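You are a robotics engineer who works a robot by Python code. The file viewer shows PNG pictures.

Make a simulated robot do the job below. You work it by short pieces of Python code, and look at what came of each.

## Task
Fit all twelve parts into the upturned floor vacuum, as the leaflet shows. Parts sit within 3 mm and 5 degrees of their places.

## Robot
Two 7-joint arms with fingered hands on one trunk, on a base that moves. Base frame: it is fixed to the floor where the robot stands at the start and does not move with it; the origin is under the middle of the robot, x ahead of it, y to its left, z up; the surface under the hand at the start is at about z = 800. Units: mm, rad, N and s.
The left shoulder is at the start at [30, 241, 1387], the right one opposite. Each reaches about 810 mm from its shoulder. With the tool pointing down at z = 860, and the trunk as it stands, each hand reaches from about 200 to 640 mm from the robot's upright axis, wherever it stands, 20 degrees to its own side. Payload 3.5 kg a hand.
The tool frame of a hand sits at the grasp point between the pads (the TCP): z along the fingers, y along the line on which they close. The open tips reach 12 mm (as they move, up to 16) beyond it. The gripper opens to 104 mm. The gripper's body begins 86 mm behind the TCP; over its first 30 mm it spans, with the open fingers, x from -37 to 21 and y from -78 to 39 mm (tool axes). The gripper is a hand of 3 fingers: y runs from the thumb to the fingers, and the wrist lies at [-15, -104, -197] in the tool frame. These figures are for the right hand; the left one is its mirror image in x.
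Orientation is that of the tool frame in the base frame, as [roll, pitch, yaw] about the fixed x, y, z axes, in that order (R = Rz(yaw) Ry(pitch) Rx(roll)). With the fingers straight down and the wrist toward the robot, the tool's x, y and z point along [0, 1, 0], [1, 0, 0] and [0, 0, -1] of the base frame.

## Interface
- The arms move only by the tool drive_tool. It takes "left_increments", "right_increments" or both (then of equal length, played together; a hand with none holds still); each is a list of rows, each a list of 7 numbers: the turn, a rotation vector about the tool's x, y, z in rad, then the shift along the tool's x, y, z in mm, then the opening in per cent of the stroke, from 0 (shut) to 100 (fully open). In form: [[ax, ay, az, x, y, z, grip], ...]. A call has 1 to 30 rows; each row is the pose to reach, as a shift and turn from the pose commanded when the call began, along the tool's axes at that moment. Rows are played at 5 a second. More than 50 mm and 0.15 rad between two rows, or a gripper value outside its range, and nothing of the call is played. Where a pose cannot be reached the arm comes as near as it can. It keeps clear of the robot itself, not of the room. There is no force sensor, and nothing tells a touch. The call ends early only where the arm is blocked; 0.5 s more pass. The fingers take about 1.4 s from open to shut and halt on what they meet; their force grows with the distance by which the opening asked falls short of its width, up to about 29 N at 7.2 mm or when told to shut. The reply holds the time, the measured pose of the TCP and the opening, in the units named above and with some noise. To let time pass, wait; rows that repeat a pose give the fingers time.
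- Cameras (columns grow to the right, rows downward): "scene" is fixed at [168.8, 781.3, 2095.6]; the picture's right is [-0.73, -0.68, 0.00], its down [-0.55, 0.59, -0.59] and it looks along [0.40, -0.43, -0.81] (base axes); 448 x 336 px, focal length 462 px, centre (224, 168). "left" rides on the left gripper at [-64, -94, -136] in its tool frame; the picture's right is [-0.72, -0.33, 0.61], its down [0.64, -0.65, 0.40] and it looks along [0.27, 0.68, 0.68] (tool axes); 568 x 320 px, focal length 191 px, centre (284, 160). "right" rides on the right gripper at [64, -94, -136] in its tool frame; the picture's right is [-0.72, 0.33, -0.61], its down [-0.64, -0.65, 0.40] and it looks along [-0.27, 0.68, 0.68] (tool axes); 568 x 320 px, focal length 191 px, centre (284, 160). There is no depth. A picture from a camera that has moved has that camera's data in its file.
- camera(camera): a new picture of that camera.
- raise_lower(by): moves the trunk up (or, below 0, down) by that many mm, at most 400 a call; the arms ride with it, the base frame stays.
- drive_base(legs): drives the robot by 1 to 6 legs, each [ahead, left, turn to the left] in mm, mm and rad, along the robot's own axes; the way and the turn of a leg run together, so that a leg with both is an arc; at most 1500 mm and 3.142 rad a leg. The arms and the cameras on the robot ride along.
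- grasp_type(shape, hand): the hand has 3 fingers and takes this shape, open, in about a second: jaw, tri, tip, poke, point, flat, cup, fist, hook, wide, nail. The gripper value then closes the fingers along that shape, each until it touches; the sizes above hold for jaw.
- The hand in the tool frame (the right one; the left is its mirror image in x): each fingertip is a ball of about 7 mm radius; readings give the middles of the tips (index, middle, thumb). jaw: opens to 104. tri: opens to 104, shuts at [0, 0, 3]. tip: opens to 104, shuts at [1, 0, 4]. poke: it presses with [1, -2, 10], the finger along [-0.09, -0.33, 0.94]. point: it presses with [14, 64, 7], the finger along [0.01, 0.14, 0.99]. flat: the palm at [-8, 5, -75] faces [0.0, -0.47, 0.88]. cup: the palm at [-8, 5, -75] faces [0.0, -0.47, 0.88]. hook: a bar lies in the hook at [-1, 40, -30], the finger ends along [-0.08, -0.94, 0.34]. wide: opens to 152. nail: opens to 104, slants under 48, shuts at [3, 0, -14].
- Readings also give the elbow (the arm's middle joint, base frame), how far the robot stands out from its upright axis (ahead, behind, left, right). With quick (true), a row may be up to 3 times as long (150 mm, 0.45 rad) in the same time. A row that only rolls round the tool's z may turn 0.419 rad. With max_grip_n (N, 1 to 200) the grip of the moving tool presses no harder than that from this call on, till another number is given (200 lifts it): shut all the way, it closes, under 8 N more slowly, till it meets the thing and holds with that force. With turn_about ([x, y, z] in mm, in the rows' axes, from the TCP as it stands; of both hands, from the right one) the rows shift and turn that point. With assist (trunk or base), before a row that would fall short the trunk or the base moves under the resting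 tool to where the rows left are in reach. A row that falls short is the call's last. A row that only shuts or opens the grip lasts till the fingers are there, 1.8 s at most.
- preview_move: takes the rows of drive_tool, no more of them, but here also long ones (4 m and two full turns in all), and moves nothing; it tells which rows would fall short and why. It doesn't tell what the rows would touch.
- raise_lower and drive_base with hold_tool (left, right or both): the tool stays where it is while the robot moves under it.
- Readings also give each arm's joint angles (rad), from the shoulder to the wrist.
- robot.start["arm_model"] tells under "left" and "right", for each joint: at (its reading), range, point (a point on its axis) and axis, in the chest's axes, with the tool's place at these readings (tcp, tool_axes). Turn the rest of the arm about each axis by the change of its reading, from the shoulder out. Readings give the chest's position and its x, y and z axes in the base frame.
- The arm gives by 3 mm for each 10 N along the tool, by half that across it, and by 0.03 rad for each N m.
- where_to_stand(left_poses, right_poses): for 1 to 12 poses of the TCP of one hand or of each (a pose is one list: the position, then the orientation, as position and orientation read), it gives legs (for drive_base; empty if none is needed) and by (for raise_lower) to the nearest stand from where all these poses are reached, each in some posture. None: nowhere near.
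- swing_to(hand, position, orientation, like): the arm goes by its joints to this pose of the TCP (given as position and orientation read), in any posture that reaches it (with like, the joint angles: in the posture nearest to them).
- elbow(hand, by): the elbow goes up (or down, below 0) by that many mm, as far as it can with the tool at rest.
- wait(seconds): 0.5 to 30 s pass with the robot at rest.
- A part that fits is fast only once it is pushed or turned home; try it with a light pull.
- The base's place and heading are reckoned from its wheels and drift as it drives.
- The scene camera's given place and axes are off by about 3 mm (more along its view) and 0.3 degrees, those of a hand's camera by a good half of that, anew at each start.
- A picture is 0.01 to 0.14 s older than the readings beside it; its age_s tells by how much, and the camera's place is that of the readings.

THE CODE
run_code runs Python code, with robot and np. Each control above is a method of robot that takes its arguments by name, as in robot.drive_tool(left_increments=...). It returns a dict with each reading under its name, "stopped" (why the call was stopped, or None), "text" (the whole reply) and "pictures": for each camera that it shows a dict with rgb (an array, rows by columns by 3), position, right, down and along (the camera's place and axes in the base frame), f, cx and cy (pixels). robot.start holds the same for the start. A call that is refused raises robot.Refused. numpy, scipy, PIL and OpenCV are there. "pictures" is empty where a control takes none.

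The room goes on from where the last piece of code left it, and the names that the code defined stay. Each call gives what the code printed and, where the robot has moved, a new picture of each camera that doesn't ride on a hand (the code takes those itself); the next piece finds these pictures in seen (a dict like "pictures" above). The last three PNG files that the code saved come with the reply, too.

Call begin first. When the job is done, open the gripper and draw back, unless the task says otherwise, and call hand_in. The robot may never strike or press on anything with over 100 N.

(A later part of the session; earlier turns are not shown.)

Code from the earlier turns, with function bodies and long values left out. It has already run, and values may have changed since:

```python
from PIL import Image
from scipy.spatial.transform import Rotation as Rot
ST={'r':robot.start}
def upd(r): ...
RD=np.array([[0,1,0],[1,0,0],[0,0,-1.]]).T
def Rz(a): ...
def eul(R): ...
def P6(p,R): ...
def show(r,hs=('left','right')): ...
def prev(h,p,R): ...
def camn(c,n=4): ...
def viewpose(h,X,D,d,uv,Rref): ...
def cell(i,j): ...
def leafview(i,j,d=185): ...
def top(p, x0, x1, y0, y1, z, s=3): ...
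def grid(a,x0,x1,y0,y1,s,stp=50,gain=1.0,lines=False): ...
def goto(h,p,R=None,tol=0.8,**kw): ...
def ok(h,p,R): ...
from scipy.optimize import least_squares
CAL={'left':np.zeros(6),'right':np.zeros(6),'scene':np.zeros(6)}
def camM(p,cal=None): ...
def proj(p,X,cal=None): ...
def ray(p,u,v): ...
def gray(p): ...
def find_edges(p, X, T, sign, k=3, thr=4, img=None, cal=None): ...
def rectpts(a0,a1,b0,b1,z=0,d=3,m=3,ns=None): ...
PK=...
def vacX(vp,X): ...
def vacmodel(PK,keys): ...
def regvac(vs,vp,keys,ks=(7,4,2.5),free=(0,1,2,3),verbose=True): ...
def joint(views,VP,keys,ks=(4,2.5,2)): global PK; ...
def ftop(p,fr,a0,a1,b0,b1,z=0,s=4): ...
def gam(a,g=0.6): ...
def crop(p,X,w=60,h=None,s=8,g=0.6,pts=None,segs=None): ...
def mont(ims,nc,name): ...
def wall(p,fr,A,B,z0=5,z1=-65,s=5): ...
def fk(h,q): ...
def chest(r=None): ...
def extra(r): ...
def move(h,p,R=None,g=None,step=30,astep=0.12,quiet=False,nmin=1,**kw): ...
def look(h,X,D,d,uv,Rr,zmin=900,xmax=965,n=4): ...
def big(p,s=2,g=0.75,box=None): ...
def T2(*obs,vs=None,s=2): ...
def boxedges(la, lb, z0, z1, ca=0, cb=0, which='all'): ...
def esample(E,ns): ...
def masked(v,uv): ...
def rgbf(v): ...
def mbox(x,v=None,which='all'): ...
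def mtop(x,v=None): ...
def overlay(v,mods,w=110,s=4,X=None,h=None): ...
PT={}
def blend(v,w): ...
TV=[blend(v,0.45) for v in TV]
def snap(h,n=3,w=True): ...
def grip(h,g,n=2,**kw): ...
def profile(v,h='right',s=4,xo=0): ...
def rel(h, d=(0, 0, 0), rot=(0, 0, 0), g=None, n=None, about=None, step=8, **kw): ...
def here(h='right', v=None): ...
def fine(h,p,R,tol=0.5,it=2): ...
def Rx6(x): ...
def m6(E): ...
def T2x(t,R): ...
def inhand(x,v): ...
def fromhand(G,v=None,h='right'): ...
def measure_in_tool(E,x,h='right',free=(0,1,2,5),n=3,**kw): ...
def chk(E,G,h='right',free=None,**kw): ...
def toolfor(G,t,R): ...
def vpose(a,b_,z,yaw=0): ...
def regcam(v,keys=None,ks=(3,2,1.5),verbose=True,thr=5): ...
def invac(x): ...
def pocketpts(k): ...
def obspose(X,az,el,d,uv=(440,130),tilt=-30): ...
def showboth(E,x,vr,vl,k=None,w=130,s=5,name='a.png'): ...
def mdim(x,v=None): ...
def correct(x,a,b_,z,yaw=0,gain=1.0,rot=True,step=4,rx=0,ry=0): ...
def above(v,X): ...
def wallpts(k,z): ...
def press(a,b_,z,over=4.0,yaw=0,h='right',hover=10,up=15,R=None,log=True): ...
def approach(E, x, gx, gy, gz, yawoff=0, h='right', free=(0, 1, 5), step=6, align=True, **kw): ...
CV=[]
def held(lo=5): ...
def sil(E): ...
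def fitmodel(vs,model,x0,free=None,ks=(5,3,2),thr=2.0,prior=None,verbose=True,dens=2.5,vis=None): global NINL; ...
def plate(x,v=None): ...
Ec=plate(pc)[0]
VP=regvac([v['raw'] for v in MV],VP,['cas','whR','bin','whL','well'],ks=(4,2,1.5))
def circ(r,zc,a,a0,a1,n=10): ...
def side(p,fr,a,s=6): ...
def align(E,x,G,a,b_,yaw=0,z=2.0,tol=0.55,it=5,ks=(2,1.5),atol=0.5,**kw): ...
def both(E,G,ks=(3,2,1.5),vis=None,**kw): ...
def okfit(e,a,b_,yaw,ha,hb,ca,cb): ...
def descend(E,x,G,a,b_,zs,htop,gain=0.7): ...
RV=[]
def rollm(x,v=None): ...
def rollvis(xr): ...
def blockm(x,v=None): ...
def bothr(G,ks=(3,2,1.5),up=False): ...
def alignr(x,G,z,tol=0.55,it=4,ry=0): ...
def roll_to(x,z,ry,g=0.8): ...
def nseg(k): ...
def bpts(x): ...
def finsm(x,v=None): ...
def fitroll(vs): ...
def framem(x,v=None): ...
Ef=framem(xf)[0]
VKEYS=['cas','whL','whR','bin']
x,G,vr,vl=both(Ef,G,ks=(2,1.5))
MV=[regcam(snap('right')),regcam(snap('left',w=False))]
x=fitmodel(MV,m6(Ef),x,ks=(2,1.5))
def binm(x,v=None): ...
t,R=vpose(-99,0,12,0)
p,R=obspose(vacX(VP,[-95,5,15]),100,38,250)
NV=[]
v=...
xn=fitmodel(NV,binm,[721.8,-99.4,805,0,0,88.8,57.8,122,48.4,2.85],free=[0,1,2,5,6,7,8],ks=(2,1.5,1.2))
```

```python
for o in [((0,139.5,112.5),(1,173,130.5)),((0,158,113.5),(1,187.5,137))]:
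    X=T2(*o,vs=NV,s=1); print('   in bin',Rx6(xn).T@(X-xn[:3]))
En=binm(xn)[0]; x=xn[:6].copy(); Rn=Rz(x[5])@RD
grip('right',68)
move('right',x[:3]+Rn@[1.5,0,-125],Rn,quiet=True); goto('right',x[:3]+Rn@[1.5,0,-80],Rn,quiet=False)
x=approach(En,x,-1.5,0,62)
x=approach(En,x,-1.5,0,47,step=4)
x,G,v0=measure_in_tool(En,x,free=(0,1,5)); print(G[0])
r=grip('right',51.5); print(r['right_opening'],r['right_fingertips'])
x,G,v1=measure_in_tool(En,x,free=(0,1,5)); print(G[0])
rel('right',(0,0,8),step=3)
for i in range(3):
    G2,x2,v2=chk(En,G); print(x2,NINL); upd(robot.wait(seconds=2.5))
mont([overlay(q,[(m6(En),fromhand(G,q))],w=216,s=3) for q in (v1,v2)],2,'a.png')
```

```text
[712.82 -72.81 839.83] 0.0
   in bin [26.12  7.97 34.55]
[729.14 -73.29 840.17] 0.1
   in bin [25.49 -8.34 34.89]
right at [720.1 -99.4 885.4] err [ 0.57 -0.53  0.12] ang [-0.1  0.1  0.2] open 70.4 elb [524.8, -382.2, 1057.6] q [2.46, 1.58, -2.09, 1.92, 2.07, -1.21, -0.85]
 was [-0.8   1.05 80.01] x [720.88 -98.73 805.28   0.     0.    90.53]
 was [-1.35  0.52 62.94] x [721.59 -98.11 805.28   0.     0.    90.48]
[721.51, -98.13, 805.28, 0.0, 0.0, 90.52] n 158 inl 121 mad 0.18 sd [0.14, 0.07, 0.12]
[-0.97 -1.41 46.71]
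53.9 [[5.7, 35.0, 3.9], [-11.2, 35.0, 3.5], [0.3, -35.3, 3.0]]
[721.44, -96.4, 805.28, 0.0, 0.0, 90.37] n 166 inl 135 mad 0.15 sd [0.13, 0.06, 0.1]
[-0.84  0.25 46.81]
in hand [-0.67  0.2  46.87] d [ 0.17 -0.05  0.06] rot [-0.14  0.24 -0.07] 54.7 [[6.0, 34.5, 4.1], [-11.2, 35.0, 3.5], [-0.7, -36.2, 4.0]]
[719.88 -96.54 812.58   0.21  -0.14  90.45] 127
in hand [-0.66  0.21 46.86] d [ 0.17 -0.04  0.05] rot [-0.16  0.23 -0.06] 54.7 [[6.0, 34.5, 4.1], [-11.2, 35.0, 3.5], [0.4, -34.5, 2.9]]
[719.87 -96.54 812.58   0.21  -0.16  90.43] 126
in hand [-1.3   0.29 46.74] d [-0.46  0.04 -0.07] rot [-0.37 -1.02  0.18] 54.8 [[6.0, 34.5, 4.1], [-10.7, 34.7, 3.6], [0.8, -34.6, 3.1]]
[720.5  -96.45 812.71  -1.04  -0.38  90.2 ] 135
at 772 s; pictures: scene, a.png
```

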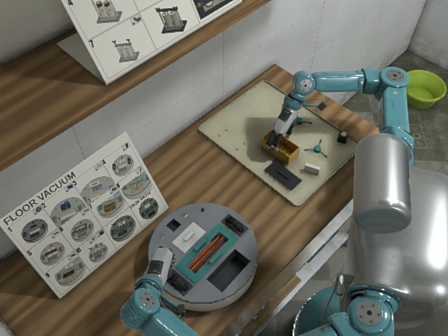

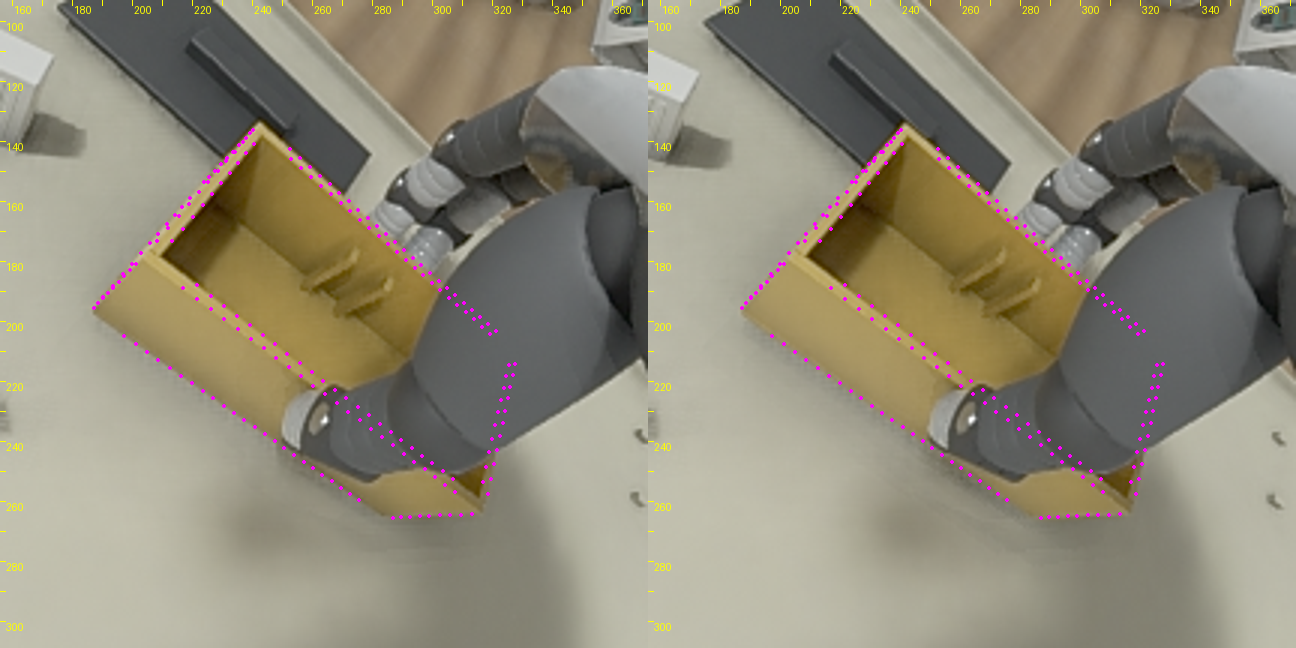

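```python
G=G2
rel('right',(0,0,100),step=14); held(48)
p,R=toolfor(G,np.array([640,130,915.]),Rz(135)); print(prev('right',p,R)[:150]); move('right',p,R,step=25,astep=0.08); held(48)
vl=snap('left'); regvac([vl],VP,['cas','whR','bin'],ks=(5,3,2),free=(0,1,3))
p,R=toolfor(G,*vpose(-99,0,38,180))
if ok('right',p,R):
    move('right',p,R,step=25,astep=0.08); held(48)
    x,G,vr,vl=both(En,G,ks=(4,2,1.5))
    correct(x,-98.95,0,14,180); x,G,vr,vl=both(En,G,ks=(3,2,1.5))
    showboth(En,x,vr,vl,w=216,s=3)
```

```text
opening 54.0 [6.0, 34.5, 4.1] [0.1, -35.2, 2.9]
every row is in reach
right fingertips at the last pose, as now bent (base frame): [[611.0, 150.0, 959.0], [623.0, 162.0, 959.0], [665.0, 105.0, 961.0
right at [642.2 129.7 961.3] err [ 2.56 -0.03 -0.46] ang [ 0.1 -0.  -0.3] open 54.4 elb [644.9, -198.2, 1151.7] q [2.28, 0.76, -1.85, 1.72, 2.45, -1.24, -1.09]
opening 54.4 [6.0, 34.5, 4.1] [0.1, -35.2, 2.9]
vac [625.87, 377.9, 872.94, 1.96] n 154 mad 0.11
right hand would fall short: row 7 (row 7: joint 2 at its end (1 is at the shoulder); short by 11.0 mm and 0.035 rad; no clear posture reaches the last pose from here; it does with the base 100.0 mm ahead and 0.0 to the left; it does with the tool turned by [0.192, -0.175, 0.0] rad about the base axes; with assist the robot looks for a place from which the rows are in reach)
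right fingertips at the last pose, as now bent (base frame): [[491.0, 366.0, 956.0], [491.0, 383.0, 956.0], [561.0, 375.0, 958.0]]
at 777 s; pictures: scene
```

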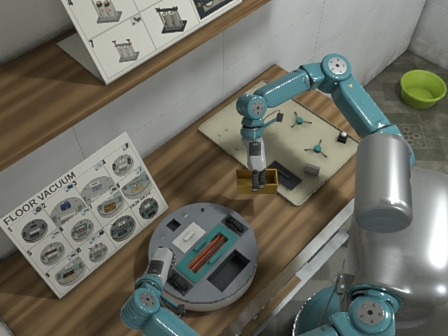

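```python
hd=ST['r']['robot x, y, heading'][2]
r=upd(robot.drive_base(legs=[[85*np.sin(hd),85*np.cos(hd),0]])); show(r); print(extra(r)); held(48)
p,R=obspose(vacX(VP,[-95,5,15]),100,38,250)
if ok('left',p,R): move('left',p,R)
vl=snap('left'); vr=snap('right',w=False); VPprev=VP.copy()
regvac([vl],VP,['cas','whR','bin'],ks=(9,5,3,2)); regvac([vr],VP,['cas','whR','whL','bin'],ks=(9,5,3,2))
VP=regvac([vl,vr],VP,['cas','whR','whL','bin'],ks=(9,5,3,2)); print(VP-VPprev)
p,R=toolfor(G,*vpose(-99,0,38,180)); print(prev('right',p,R))
mont([big(vr,2),big(vl,2)],1,'a.png')
```

```text
left [628.6 578.1 948.8] [157.    3.4  37.3] open 0.1 elb [288.1, 658.3, 1002.1] q [1.53, 0.73, -0.86, 1.17, 2.06, -1.39, -0.97]
right [639.3 213.1 961.6] [-179.5   -0.9 -134.6] open 54.4 elb [643.3, -111.7, 1153.1] q [2.28, 0.76, -1.85, 1.72, 2.45, -1.24, -1.09]
t 778.2 stopped None base [156.4, 126.1, 0.455] chest [243.0, 169.2, 1064.6] pitch 15.6 out [669.0, 240.0, 499.0, 499.0] trav [-158.0, 596.0]
[]
opening 54.4 [6.0, 34.5, 4.1] [-0.4, -35.8, 3.0]
left at [628.8 498.9 950.5] err [0.18 1.54 0.17] ang [0.1 0.3 0.1] open 0.1 elb [282.3, 659.1, 992.1] q [1.48, 0.73, -0.87, 1.48, 1.98, -1.22, -0.73]
vac [624.61, 376.54, 872.52, 2.01] n 157 mad 0.14
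vac [625.54, 377.72, 872.65, 2.1] n 99 mad 0.07
vac [624.64, 376.83, 872.75, 2.11] n 312 mad 0.21
[-1.94 -0.98 -0.19  0.1 ]
every row is in reach
right fingertips at the last pose, as now bent (base frame): [[493.0, 366.0, 953.0], [492.0, 384.0, 953.0], [562.0, 375.0, 955.0]]
at 780 s; pictures: scene, a.png
```

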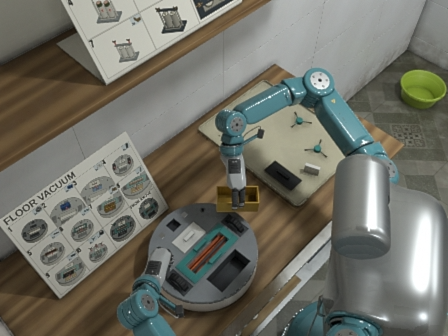

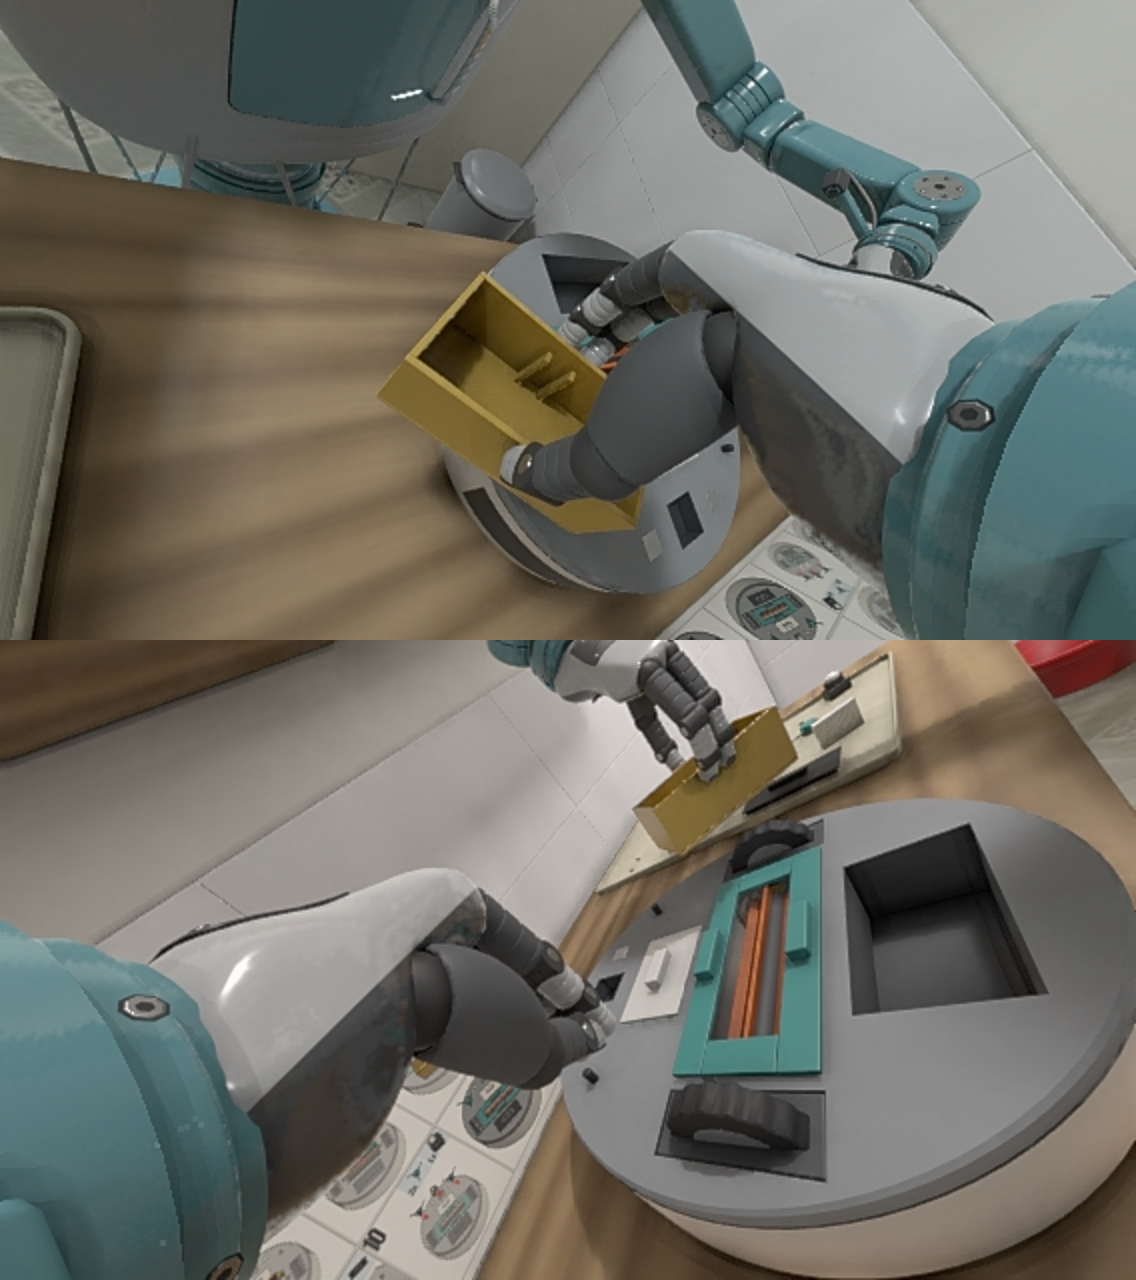

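```python
move('right',p,R,step=22,astep=0.08); held(48)
x,G,vr,vl=both(En,G,ks=(4,2,1.5))
correct(x,-98.95,0,12,180); x,G,vr,vl=both(En,G,ks=(3,2,1.5))
xd=fitmodel([vr,vl],binm,np.r_[x,xn[6:]],free=[0,1,2,3,4,5,6,7,8],ks=(1.5,1.2)); print(invac(xd[:6]))
showboth(En,x,vr,vl,w=216,s=3)
```

```text
right at [525.5 374.4 957.3] err [-0.16  1.66 -0.21] ang [ 0.2  0.  -0.1] open 54.6 elb [614.5, 120.1, 1132.9] q [2.09, -0.02, -1.62, 1.14, 2.46, -1.63, -1.54]
opening 54.6 [6.0, 34.5, 4.1] [0.6, -35.5, 2.8]
in vac [-96.8    1.33  35.51  -0.77   0.95 179.73] inl 318 reg 107 132 in hand [-1.7  -0.19 48.38] open 54.7
in vac [-99.37  -2.1   12.47   0.45  -0.57 179.74] inl 339 reg 83 129 in hand [-1.65  0.12 48.43] open 54.7
[525.33, 371.22, 885.15, 0.2, -0.66, -178.18, 58.73, 123.15, 48.49, 2.85] n 434 inl 365 mad 0.12 sd [0.08, 0.11, 0.16, 0.09, 0.11, 0.05, 0.06, 0.16, 0.17]
[-99.45  -1.95  12.4    0.2   -0.66 179.71]
at 785 s; pictures: scene, a.png
```

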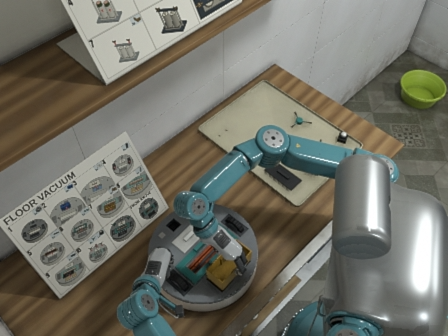

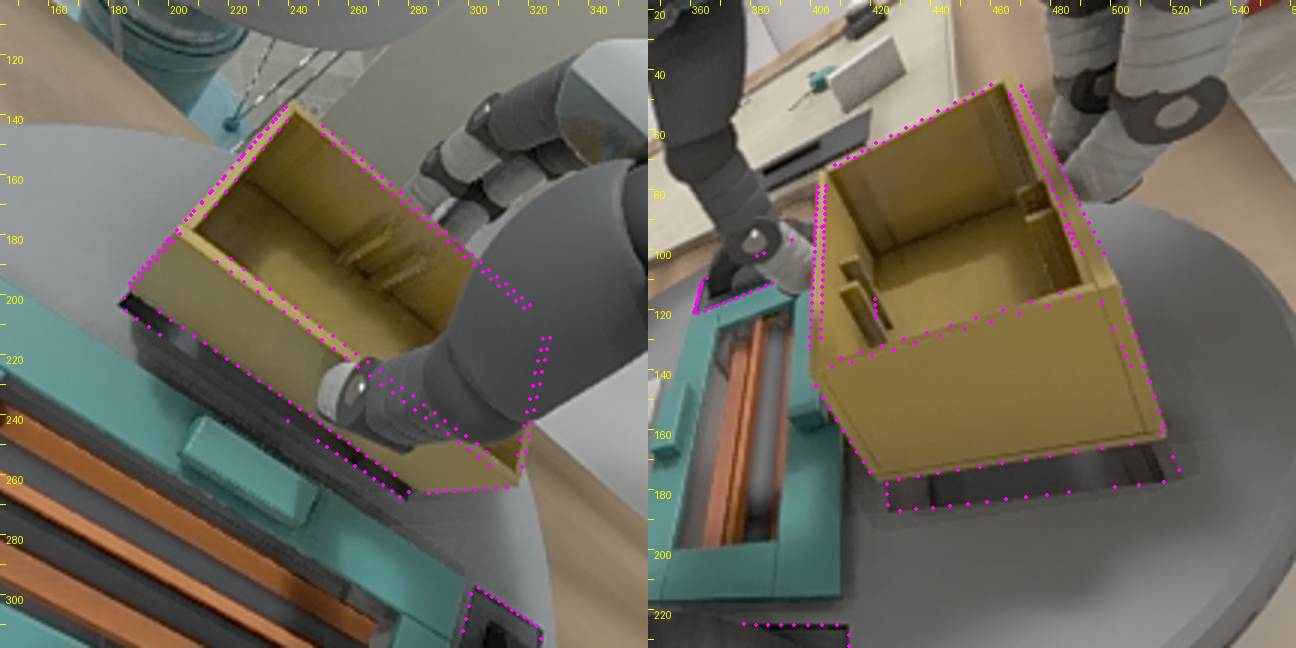

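```python
En=binm(np.r_[x,58.7,122.9,48.4,2.85])[0]
def settle(E,x,G,a,b_,yaw,ha,hb,ca,cb,z=2.0,it=7,g0=0.8,g=0.45,atol=0.35,**kw):
    for i in range(it):
        e=invac(x); gg=g0 if (i==0 or np.hypot(e[0]-a,e[1]-b_)>1.5) else g
        t,R=vpose(a,b_,z,yaw); rv=np.degrees(Rot.from_matrix(R@Rx6(x).T).as_rotvec()); rv=np.where(np.abs(rv)<[atol*1.5,atol*1.5,atol*0.6],0,rv)
        d=(t-x[:3])*gg
        if i==0: d[2]/=gg
        rel('right',d,rv*max(gg,0.55),about=x[:3],step=4)
        x,G,vr,vl=both(E,G,ks=(2.5,1.5),**kw); e=invac(x)
        if okfit(e,a,b_,yaw,ha,hb,ca,cb) and e[2]<z+1.5: return x,G,vr,vl,True
    return x,G,vr,vl,False
x,G,vr,vl,good=settle(En,x,G,-98.95,0,180,29,61,0.55,0.5,z=2.2)
if good:
    rel('right',(0,0,-5-invac(x)[2]),step=2); x,G,vr,vl=both(En,G,vis=above)
showboth(En,x,vr,vl,w=216,s=3)
```

```text
in vac [ -97.83   -0.07    1.79    0.72    0.73 -179.73] inl 331 reg 76 117 in hand [-1.35 -0.52 48.3 ] open 54.2
in vac [-99.4   -0.54   2.82  -0.23  -0.22 179.39] inl 354 reg 78 132 in hand [-1.87  0.47 47.7 ] open 54.1
in vac [ -98.53   -0.82    2.44    0.46    0.04 -179.94] inl 359 reg 71 121 in hand [-1.61 -0.32 48.06] open 54.7
in vac [ -98.82   -0.69    1.11   -0.02   -0.16 -179.99] inl 337 reg 74 120 in hand [-1.8  -0.08 48.54] open 54.6
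in vac [-98.85   1.     1.75  -0.25   0.   179.96] inl 300 reg 81 115 in hand [-2.03  0.05 48.76] open 54.6
in vac [ -99.26   -0.06    3.27    0.45    0.36 -179.86] inl 344 reg 81 125 in hand [-1.59 -0.22 47.93] open 54.5
in vac [-99.28   0.3   -4.73  -1.13  -0.25 179.72] inl 285 reg 66 119 in hand [-2.42  0.24 48.57] open 54.7
at 795 s; pictures: scene, a.png
```

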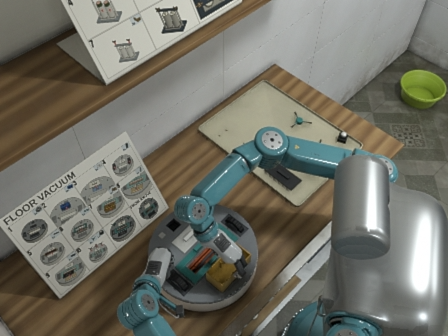

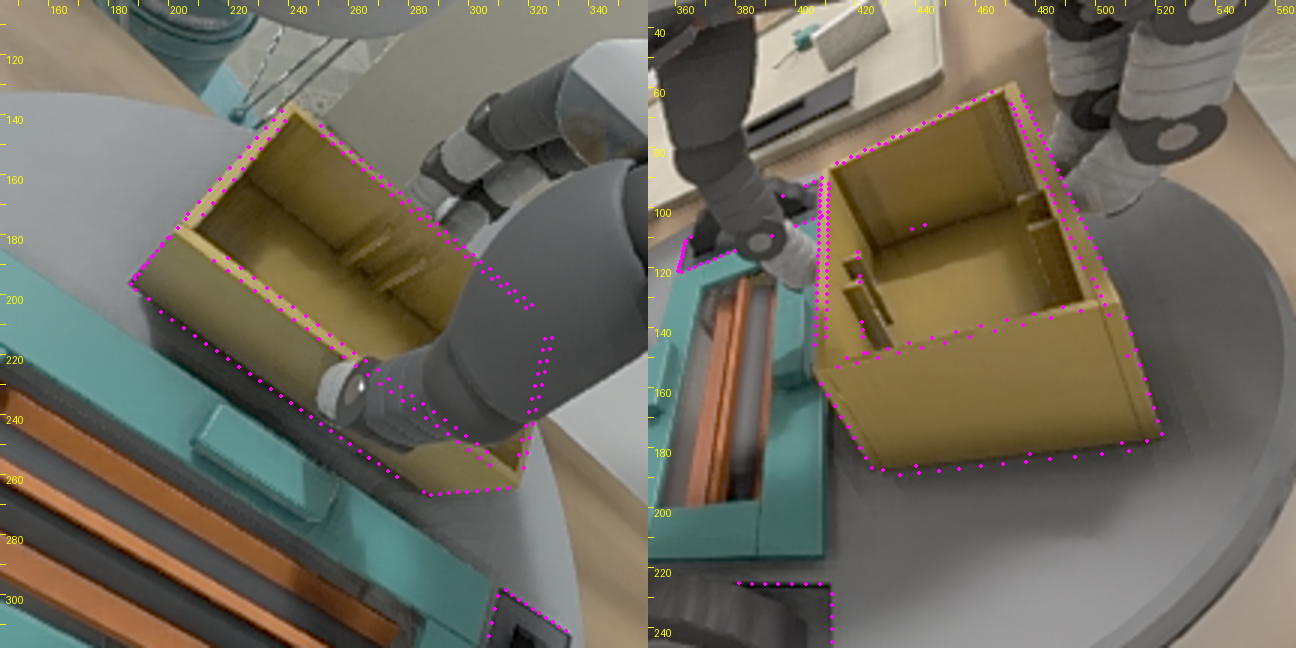

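```python
x,G,vr,vl=descend(En,x,G,-98.95,0,(-15,-25,-35),48,gain=0.5)
e=invac(x); print(ST['r']['right_fingertips'])
if e[2]<-30:
    r=grip('right',59,n=3); print(r['right_opening'],r['right_fingertips'])
    rel('right',(0,0,50),step=8)
    vr=regcam(snap('right'));vl=regcam(snap('left',w=False))
mont([crop(q,vacX(VP,[-99,0,0]),w=216,s=3) for q in (vr,vl)],2,'a.png')
```

```text
in vac [-99.47   0.52 -16.39  -0.06  -0.32 179.96] inl 232 reg 72 120 in hand [-1.8  -0.21 48.86] open 54.4
in vac [-99.75   0.48 -25.54   0.06  -0.38 179.89] inl 218 reg 69 111 in hand [-1.97  0.13 49.3 ] open 54.6
in vac [-101.65    0.72  -34.51   -0.18   -3.06 -179.96] inl 213 reg 69 129 in hand [-2.1   1.99 48.81] open 54.8
[[6.1, 34.7, 4.1], [-11.4, 35.5, 3.1], [0.2, -36.3, 3.7]]
60.3 [[6.0, 37.8, 4.0], [-11.4, 37.4, 4.1], [0.7, -38.1, 2.9]]
 reg right [  0.05  -4.25   2.04 -11.36  -5.49  -5.51] n 119 inl 87 mad 0.22
 reg left [ 1.48  0.01  0.46  1.66 -1.23  0.45] n 182 inl 160 mad 0.1
at 803 s; pictures: scene, a.png
```

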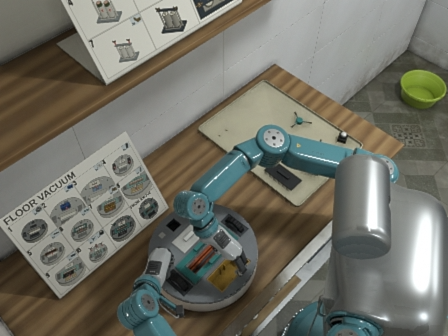

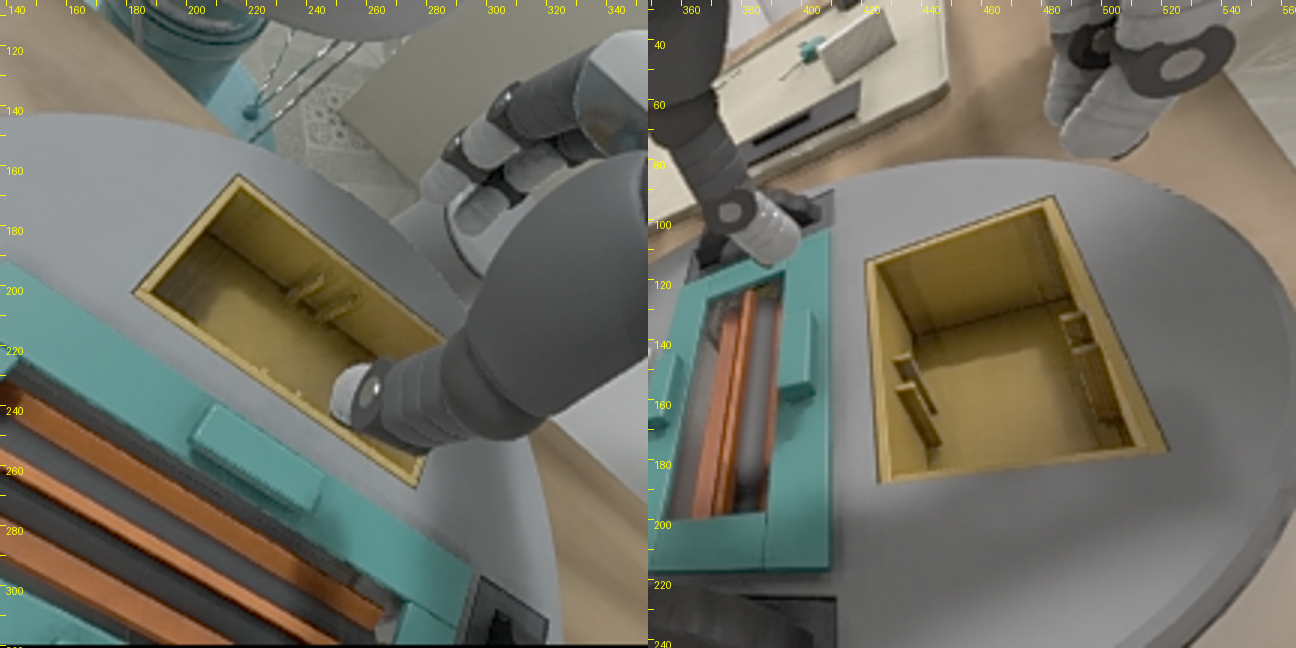

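```python
STATIC={}
def staticpts(v):
    Xs=[];Ts=[]
    for E,xv in STATIC.values():
        X,T,N1,N2=esample(E,[max(3,int(np.linalg.norm(e[1]-e[0])/3.5)) for e in E]); R=Rz(VP[3])@Rx6(xv)
        X=X@R.T+vacX(VP,xv[:3]);T=T@R.T;N1=N1@R.T;N2=N2@R.T
        d=camM(v)[0]-X; d/=np.linalg.norm(d,axis=1)[:,None]; nn=np.linalg.norm(N1,axis=1); d1=(d*N1).sum(1)/nn; d2=(d*N2).sum(1)
        g=np.where(nn>1.5,(d1*d2<0)&(d2>0),((d1>0.08)|(d2>0.08))&~((np.abs(d1)<0.08)|(np.abs(d2)<0.08)))
        Xs.append(X[g]);Ts.append(T[g])
    return (np.vstack(Xs),np.vstack(Ts)) if Xs else (np.zeros((0,3)),np.zeros((0,3)))
def regcam(v,keys=None,ks=(3,2,1.5),verbose=True,thr=5):
    if 'raw' in v: v=v['raw']
    X,T,sg=vacmodel(PK,keys or VKEYS); W=vacX(VP,X);T=T@Rz(VP[3]).T
    W2,T2_=staticpts(v)
    cal0=CAL[v['hand']]; d=np.zeros(6)
    for k in ks:
        e,n,g=find_edges(v,W,T,sg,k=k,thr=thr,cal=cal0+d); WW=W
        if len(W2):
            e2,n2,g2=find_edges(v,W2,T2_,0,k=k,thr=4,cal=cal0+d,img=rgbf(v)); e=np.vstack([e,e2]);n=np.vstack([n,n2]);g=np.r_[g,g2];WW=np.vstack([W,W2])
        g&=~masked(v,e)
        def f(d):
            r_=((proj(v,WW[g],cal0+d)-e[g])*n[g]).sum(1); c=0.3 if k<3 else 0.6
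            return np.r_[np.sign(r_)*c*np.sqrt(np.log1p((r_/c)**2)),d/np.array([.9,.9,.9,2,2,2])*0.45]
        s=least_squares(f,d); d=s.x
    o,C=camM(v,cal0+d); q=dict(v); q['raw']=v
    C0=C@Rot.from_rotvec(cal0[3:]/1000).as_matrix().T; q['position']=o-C0@cal0[:3]; q['right'],q['down'],q['along']=C0.T
    inl=np.abs(s.fun[:-6])<0.35; q['regpts']=WW[g][inl]
    if verbose: print(' reg',v['hand'],d,'n',g.sum(),'inl',inl.sum(),'mad',np.median(np.abs(s.fun[:-6])).round(2))
    return q
VKEYS=['cas','whL','whR']
STATIC['frame']=(Ef,np.array([-18.07,0.05,-4.33,0,0,0.08]))
STATIC['cover']=(Ec,np.array([55.6,-0.15,-4.3,0,0,-0.1]))
MV=[regcam(vr),regcam(vl)]
v=look('right',vacX(VP,[-90,0,0]),(-0.25,0.45,-1),250,(148,150),Rz(90)@RD,zmin=915)
if v: MV.append(regcam(v))
Eni=[(A,B,-n1,n2) for A,B,n1,n2 in boxedges(53,117.2,0,48.4,which='top')]
xbin=fitmodel(MV,m6(Eni),np.r_[vacX(VP,[-99,0,-49]),0,0,VP[3]],ks=(2,1.5)); print(invac(xbin))
def ribm(x,v=None):
    E=[]
    for sa in (1,-1):
        for b_ in (x[0],x[1]): E+=boxedges(x[2],x[3],0,x[4],ca=sa*(26.5-x[2]/2),cb=b_,which='top')
    return E,Rx6(xbin),xbin[:3]
def invis(v,X):
    o=camM(v)[0]; s_=(VP[2]-X[:,2])/(o[2]-X[:,2]); P=(X+(o-X)*np.clip(s_,0,1)[:,None]-xbin[:3])@Rx6(xbin)
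    return (X[:,2]>VP[2])|((np.abs(P[:,0])<25.8)&(np.abs(P[:,1])<58))
rb=fitmodel(MV,ribm,[8.15,-8.15,5,2.5,34.7],ks=(1.5,1.2),dens=0.8,vis=invis,thr=1.5)
mont([overlay(q,[(ribm,rb),(m6(Eni),xbin)],w=108,s=6) for q in MV],2,'a.png')
PT['filt']=fitmodel([TV[i] for i in (8,9,10,11)],mbox,PT['filt'],free=[0,1,2,3,4,6],ks=(2,1.5))
```

```text
reg right [-0.66 -1.79  0.13  1.52  1.19 -1.18] n 245 inl 200 mad 0.21
 reg left [ 0.48 -0.47  0.3  -0.02  0.82 -0.26] n 382 inl 359 mad 0.15
view [654.92 368.59 960.09] [179.   0. 180.] elb [632.2, -10.2, 1196.6]
 reg right [-0.48 -1.26 -0.93  1.63 -2.91 -0.36] n 382 inl 334 mad 0.18
[525.49, 373.95, 823.73, 0.2, -0.09, 2.26] n 285 inl 270 mad 0.1 sd [0.22, 0.16, 0.11, 0.14, 0.26, 0.09]
[-99.19   0.77 -49.01   0.2   -0.09   0.15]
[7.25, -9.32, 6.41, 0.02, 34.87] n 138 inl 108 mad 0.22 sd [0.14, 0.12, 0.21, 0.19, 0.14]
[585.2, -103.77, 110.18, 11.72, 51.31, 804.3, 841.39] n 289 inl 263 mad 0.18 sd [0.09, 0.05, 0.21, 0.09, 0.18, 0.11]
at 807 s; pictures: scene, a.png
```

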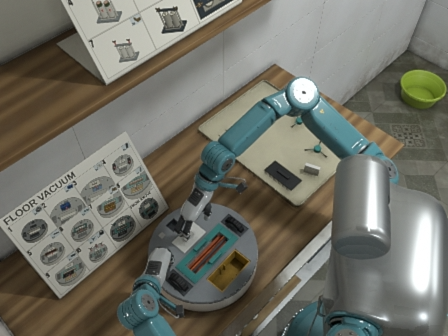

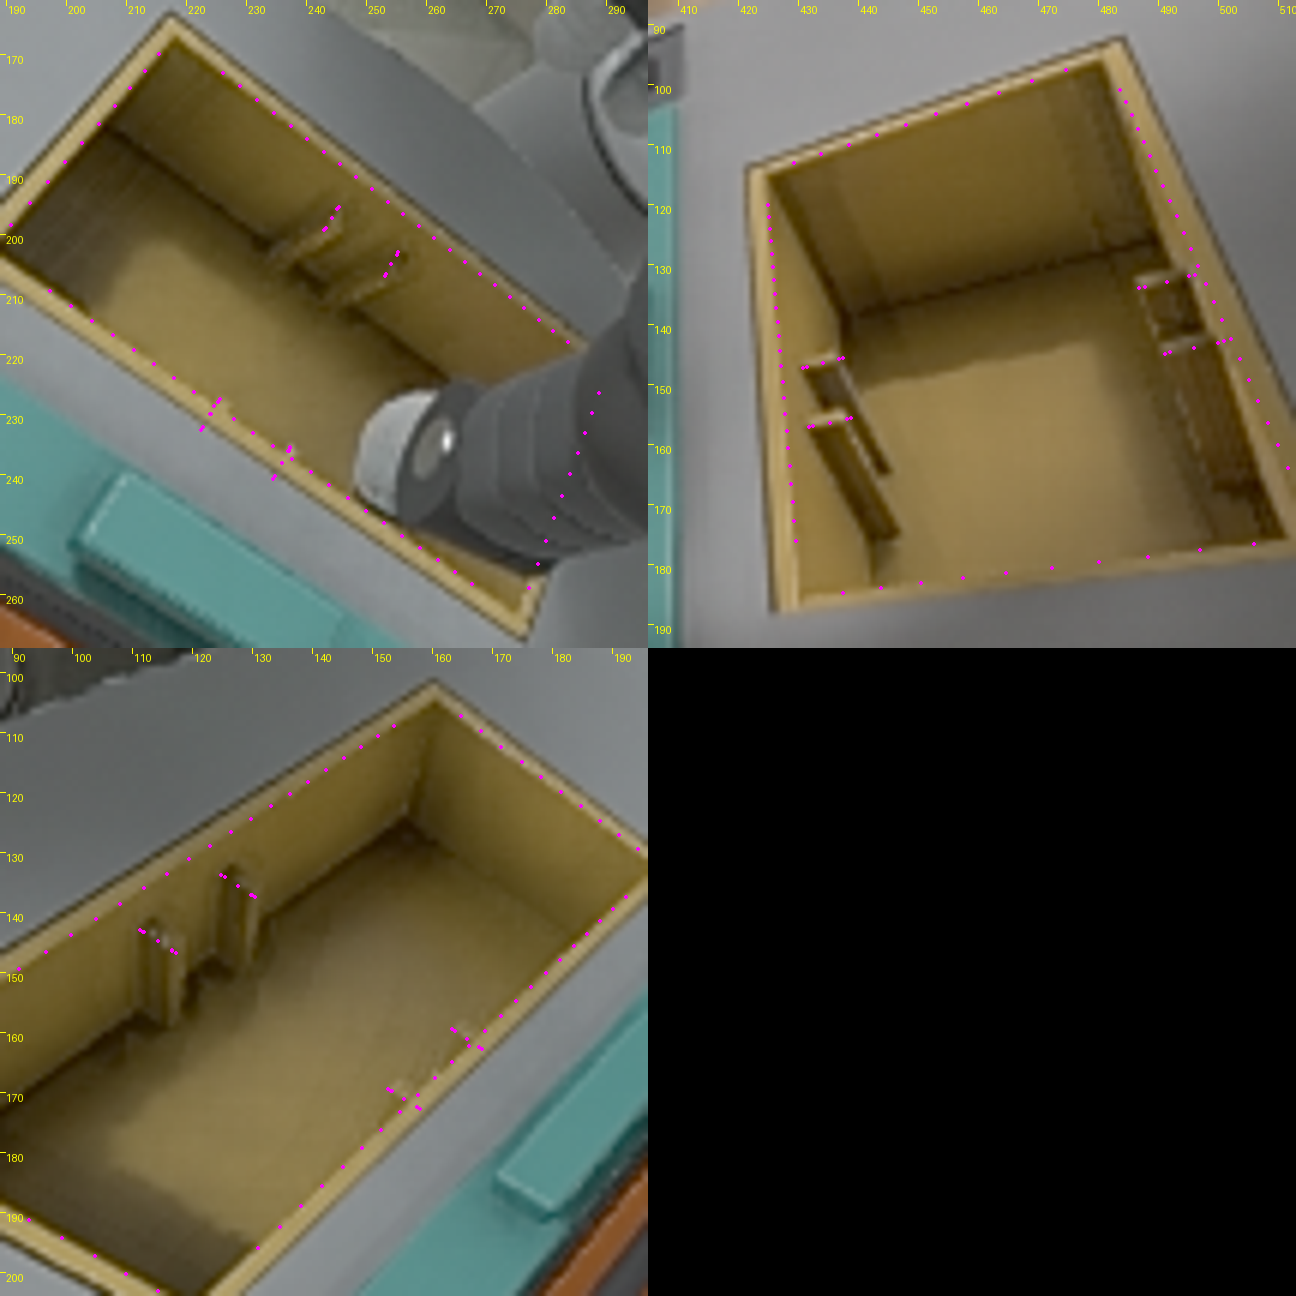

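```python
STATIC['bin']=(Eni,invac(xbin))
grip('right',26)
f_=PT['filt']; Efi=boxedges(11.7,51.3,0,36.7)
x=np.array([f_[0]-2,f_[1]-1,804.6,0,0,f_[2]]); Rn=Rz(x[5])@RD
move('right',(660,130,960),Rz(95)@RD,quiet=True)
print(prev('right',x[:3]+[0,0,36],Rn)[:200])
move('right',x[:3]+Rn@[2,0,-120],Rn,quiet=True); goto('right',x[:3]+Rn@[2,0,-72],Rn,quiet=False)
x,G,v=measure_in_tool(Efi,x,free=(0,1,5),ks=(4,2,1.5)); print(G[0])
mont([big(v,2),overlay(v,[(m6(Efi),x)],w=100,s=6)],1,'a.png')
```

```text
every row is in reach
right fingertips at the last pose, as now bent (base frame): [[570.0, -86.0, 838.0], [586.0, -80.0, 838.0], [591.0, -124.0, 838.0]]
right at [ 583.  -105.4  877.6] err [1.68 0.06 1.  ] ang [-0.5  0.2 -0.1] open 27.8 elb [403.3, -330.3, 985.8] q [2.43, 2.06, -1.87, 2.22, 2.1, -1.68, -1.14]
[586.72, -102.83, 804.6, 0.0, 0.0, 109.18] n 86 inl 58 mad 0.18 sd [0.24, 0.14, 0.49]
[-5.44  2.52 73.39]
at 816 s; pictures: scene, a.png
```

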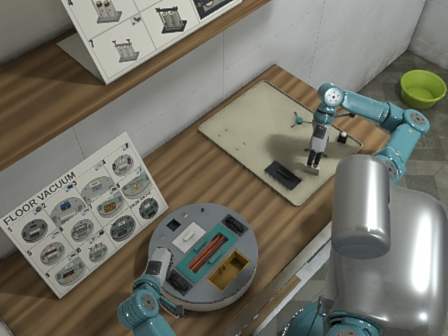

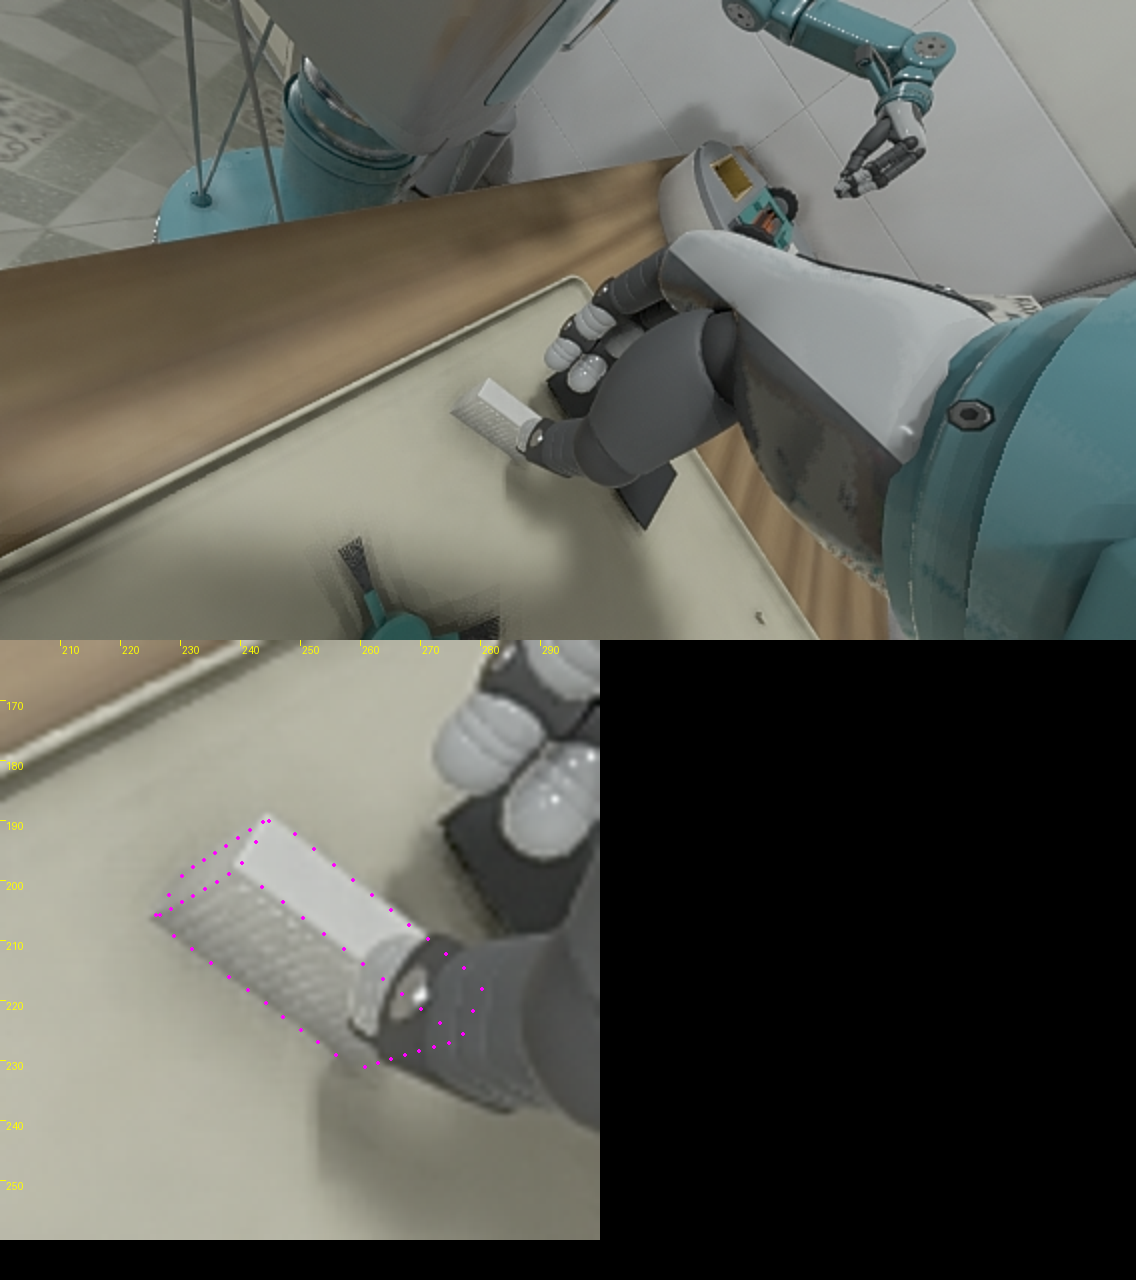

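```python
x=approach(Efi,x,-2.0,-0.4,55)
x=approach(Efi,x,-2.0,-0.4,34,step=4)
x,G,v0=measure_in_tool(Efi,x,free=(0,1,5)); print(G[0])
if abs(G[0][1]+0.4)>1.0:
    x=approach(Efi,x,-2.0,-0.4,34,step=4,align=False); x,G,v0=measure_in_tool(Efi,x,free=(0,1,5)); print(G[0])
r=grip('right',7); print(r['right_opening'],r['right_fingertips'])
x,G,v1=measure_in_tool(Efi,x,free=(0,1,5)); print(G[0])
rel('right',(0,0,6),step=3)
for i in range(2):
    G2,x2,v2=chk(Efi,G); print(x2,NINL); upd(robot.wait(seconds=2.5))
mont([overlay(q,[(m6(Efi),fromhand(G,q))],w=100,s=6) for q in (v1,v2)],2,'a.png')
```

```text
was [-5.66  2.5  73.34] x [ 586.95 -102.81  804.6     0.      0.    109.25]
 was [-6.31  0.21 53.64] x [ 588.5  -102.11  804.6     0.      0.    110.55]
[589.58, -100.56, 804.6, 0.0, 0.0, 110.11] n 50 inl 35 mad 0.15 sd [0.18, 0.19, 0.72]
[-1.99  0.73 34.96]
 was [-2.01  0.73 35.01] x [ 589.61 -100.55  804.6     0.      0.    110.08]
[588.92, -101.46, 804.6, 0.0, 0.0, 109.76] n 51 inl 31 mad 0.36 sd [0.23, 0.21, 0.94]
[-1.21 -1.24 33.8 ]
8.7 [[5.9, 9.5, 4.2], [-10.9, 11.4, 3.8], [-0.9, -12.5, 2.0]]
[590.52, -101.67, 804.6, 0.0, 0.0, 108.99] n 52 inl 31 mad 0.26 sd [0.18, 0.34, 0.68]
[-2.66 -1.91 33.8 ]
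in hand [-2.61 -1.91 32.5 ] d [ 0.05 -0.   -1.3 ] rot [-3.74 -4.89 -3.13] 8.9 [[6.4, 9.3, 3.4], [-10.9, 11.2, 3.8], [0.6, -12.2, 2.2]]
[ 590.2  -102.36  811.91   -4.89   -3.74  112.25] 37
in hand [  6.18 -21.48  35.23] d [  8.84 -19.57   1.43] rot [-0.93 -2.39 -2.85] 8.1 [[6.2, 9.6, 4.0], [-10.9, 11.2, 3.8], [-0.5, -11.9, 3.5]]
[ 588.77 -123.75  809.09   -2.38   -0.94  111.85] 13
at 831 s; pictures: scene, a.png
```

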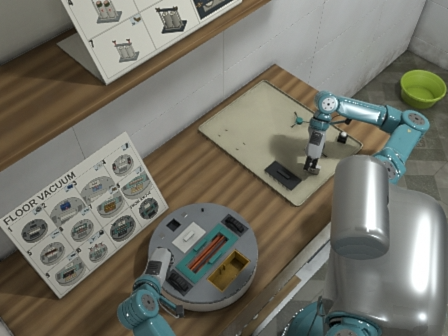

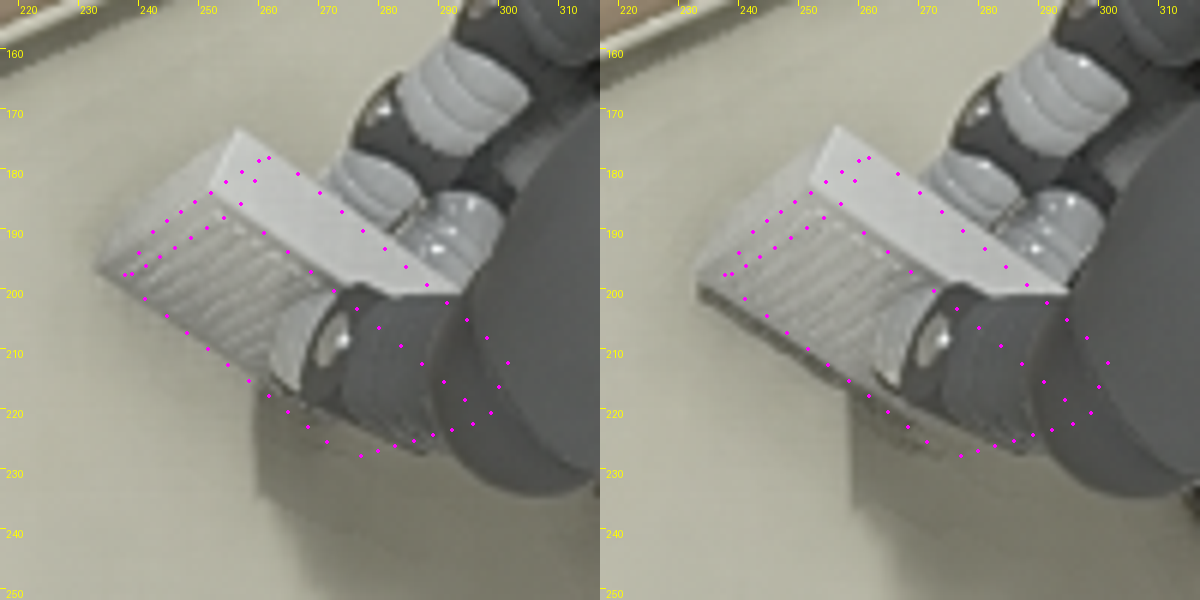

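```python
rel('right',(0,0,-6),step=2); grip('right',22)
Efi=sil(boxedges(11.7,51.3,0,36.7))[4:]+boxedges(11.7,51.3,0,36.7,which='top')
v=snap('right'); x0=fromhand((G[0]+[5.5,1,0],G[1]),v); x0[2]=804.6; x0[3:5]=0
x=fitmodel([v],m6(Efi),x0,free=[0,1,5],ks=(2.5,1.5),dens=1.5); G=inhand(x,v); print(G[0]); v0=v; xa=x.copy()
tp,tR=here('right',v); rel('right',tR@[G[0][0]+2.0,G[0][1]+0.4,G[0][2]-35.0],step=3)
x,G,v1=measure_in_tool(Efi,x,free=(0,1,5),ks=(2.5,1.5),dens=1.5); print(G[0])
mont([overlay(v0,[(m6(Efi),xa)],w=100,s=6),overlay(v1,[(m6(Efi),x)],w=100,s=6)],2,'a.png')
```

```text
[584.43, -102.69, 804.6, 0.0, 0.0, 112.8] n 74 inl 61 mad 0.12 sd [0.11, 0.12, 0.51]
[ 3.25 -0.84 34.02]
[583.24, -103.22, 804.6, 0.0, 0.0, 113.7] n 70 inl 54 mad 0.08 sd [0.12, 0.15, 0.72]
[-1.53 -1.06 34.19]
at 836 s; pictures: scene, a.png
```

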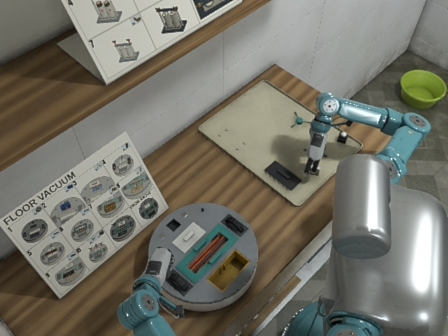

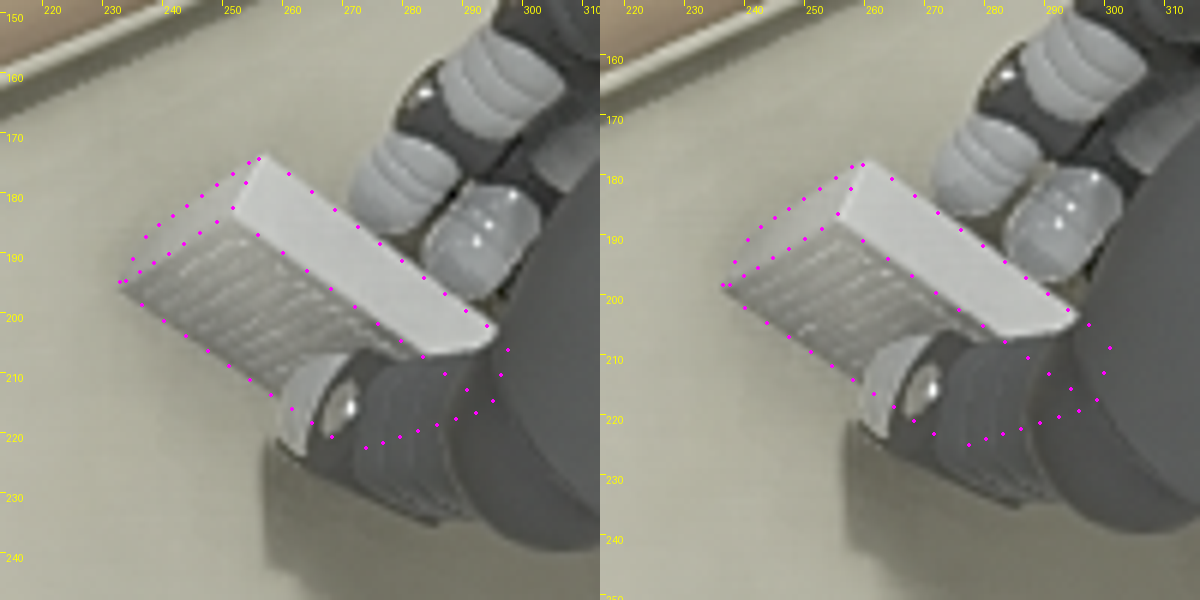

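```python
import inspect
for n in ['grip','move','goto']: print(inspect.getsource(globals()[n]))
grip('right',7); held(5)
v=snap('right'); x=fitmodel([v],m6(Efi),x,free=[0,1,5],ks=(2.5,1.5),dens=1.5); G=inhand(x,v); print(G)
i1=overlay(v,[(m6(Efi),x)],w=130,s=5)
rel('right',(0,0,12),step=4); held(5)
G2,x2,v2=chk(Efi,G,dens=1.5)
mont([i1,overlay(v2,[(m6(Efi),x2)],w=130,s=5)],2,'a.png'); Image.fromarray(big(v2)).save('b.png')
```

```text
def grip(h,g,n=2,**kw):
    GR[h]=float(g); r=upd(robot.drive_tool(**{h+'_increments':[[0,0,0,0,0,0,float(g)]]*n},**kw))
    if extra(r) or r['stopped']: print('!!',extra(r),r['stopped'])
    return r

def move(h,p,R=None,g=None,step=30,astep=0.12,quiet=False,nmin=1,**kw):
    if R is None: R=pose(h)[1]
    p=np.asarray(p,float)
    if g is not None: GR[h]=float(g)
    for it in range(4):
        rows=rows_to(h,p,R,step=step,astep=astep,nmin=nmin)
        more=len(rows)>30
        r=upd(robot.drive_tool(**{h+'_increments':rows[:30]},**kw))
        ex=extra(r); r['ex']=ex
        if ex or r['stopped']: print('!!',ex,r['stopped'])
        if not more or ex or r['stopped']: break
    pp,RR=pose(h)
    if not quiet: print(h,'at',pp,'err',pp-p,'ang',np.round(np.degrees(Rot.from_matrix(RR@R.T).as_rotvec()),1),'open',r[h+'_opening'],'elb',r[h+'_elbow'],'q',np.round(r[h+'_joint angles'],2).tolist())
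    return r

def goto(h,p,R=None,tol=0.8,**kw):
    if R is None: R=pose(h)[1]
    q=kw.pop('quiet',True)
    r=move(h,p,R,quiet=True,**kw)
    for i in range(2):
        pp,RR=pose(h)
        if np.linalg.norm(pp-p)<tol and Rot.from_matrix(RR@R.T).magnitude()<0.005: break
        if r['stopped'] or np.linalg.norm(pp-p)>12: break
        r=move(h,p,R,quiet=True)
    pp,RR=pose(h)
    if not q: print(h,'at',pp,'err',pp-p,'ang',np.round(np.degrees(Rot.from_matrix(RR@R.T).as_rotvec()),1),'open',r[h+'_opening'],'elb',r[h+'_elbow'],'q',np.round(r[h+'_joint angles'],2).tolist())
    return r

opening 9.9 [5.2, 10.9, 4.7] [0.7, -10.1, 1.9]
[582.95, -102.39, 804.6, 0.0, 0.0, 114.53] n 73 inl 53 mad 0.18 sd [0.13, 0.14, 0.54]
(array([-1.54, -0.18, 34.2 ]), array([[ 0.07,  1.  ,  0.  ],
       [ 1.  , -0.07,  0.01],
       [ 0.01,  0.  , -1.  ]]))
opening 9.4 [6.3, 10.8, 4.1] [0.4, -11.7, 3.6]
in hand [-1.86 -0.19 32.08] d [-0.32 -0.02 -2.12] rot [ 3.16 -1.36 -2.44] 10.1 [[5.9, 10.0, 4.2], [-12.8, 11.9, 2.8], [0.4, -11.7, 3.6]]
at 839 s; pictures: scene, a.png, b.png
```

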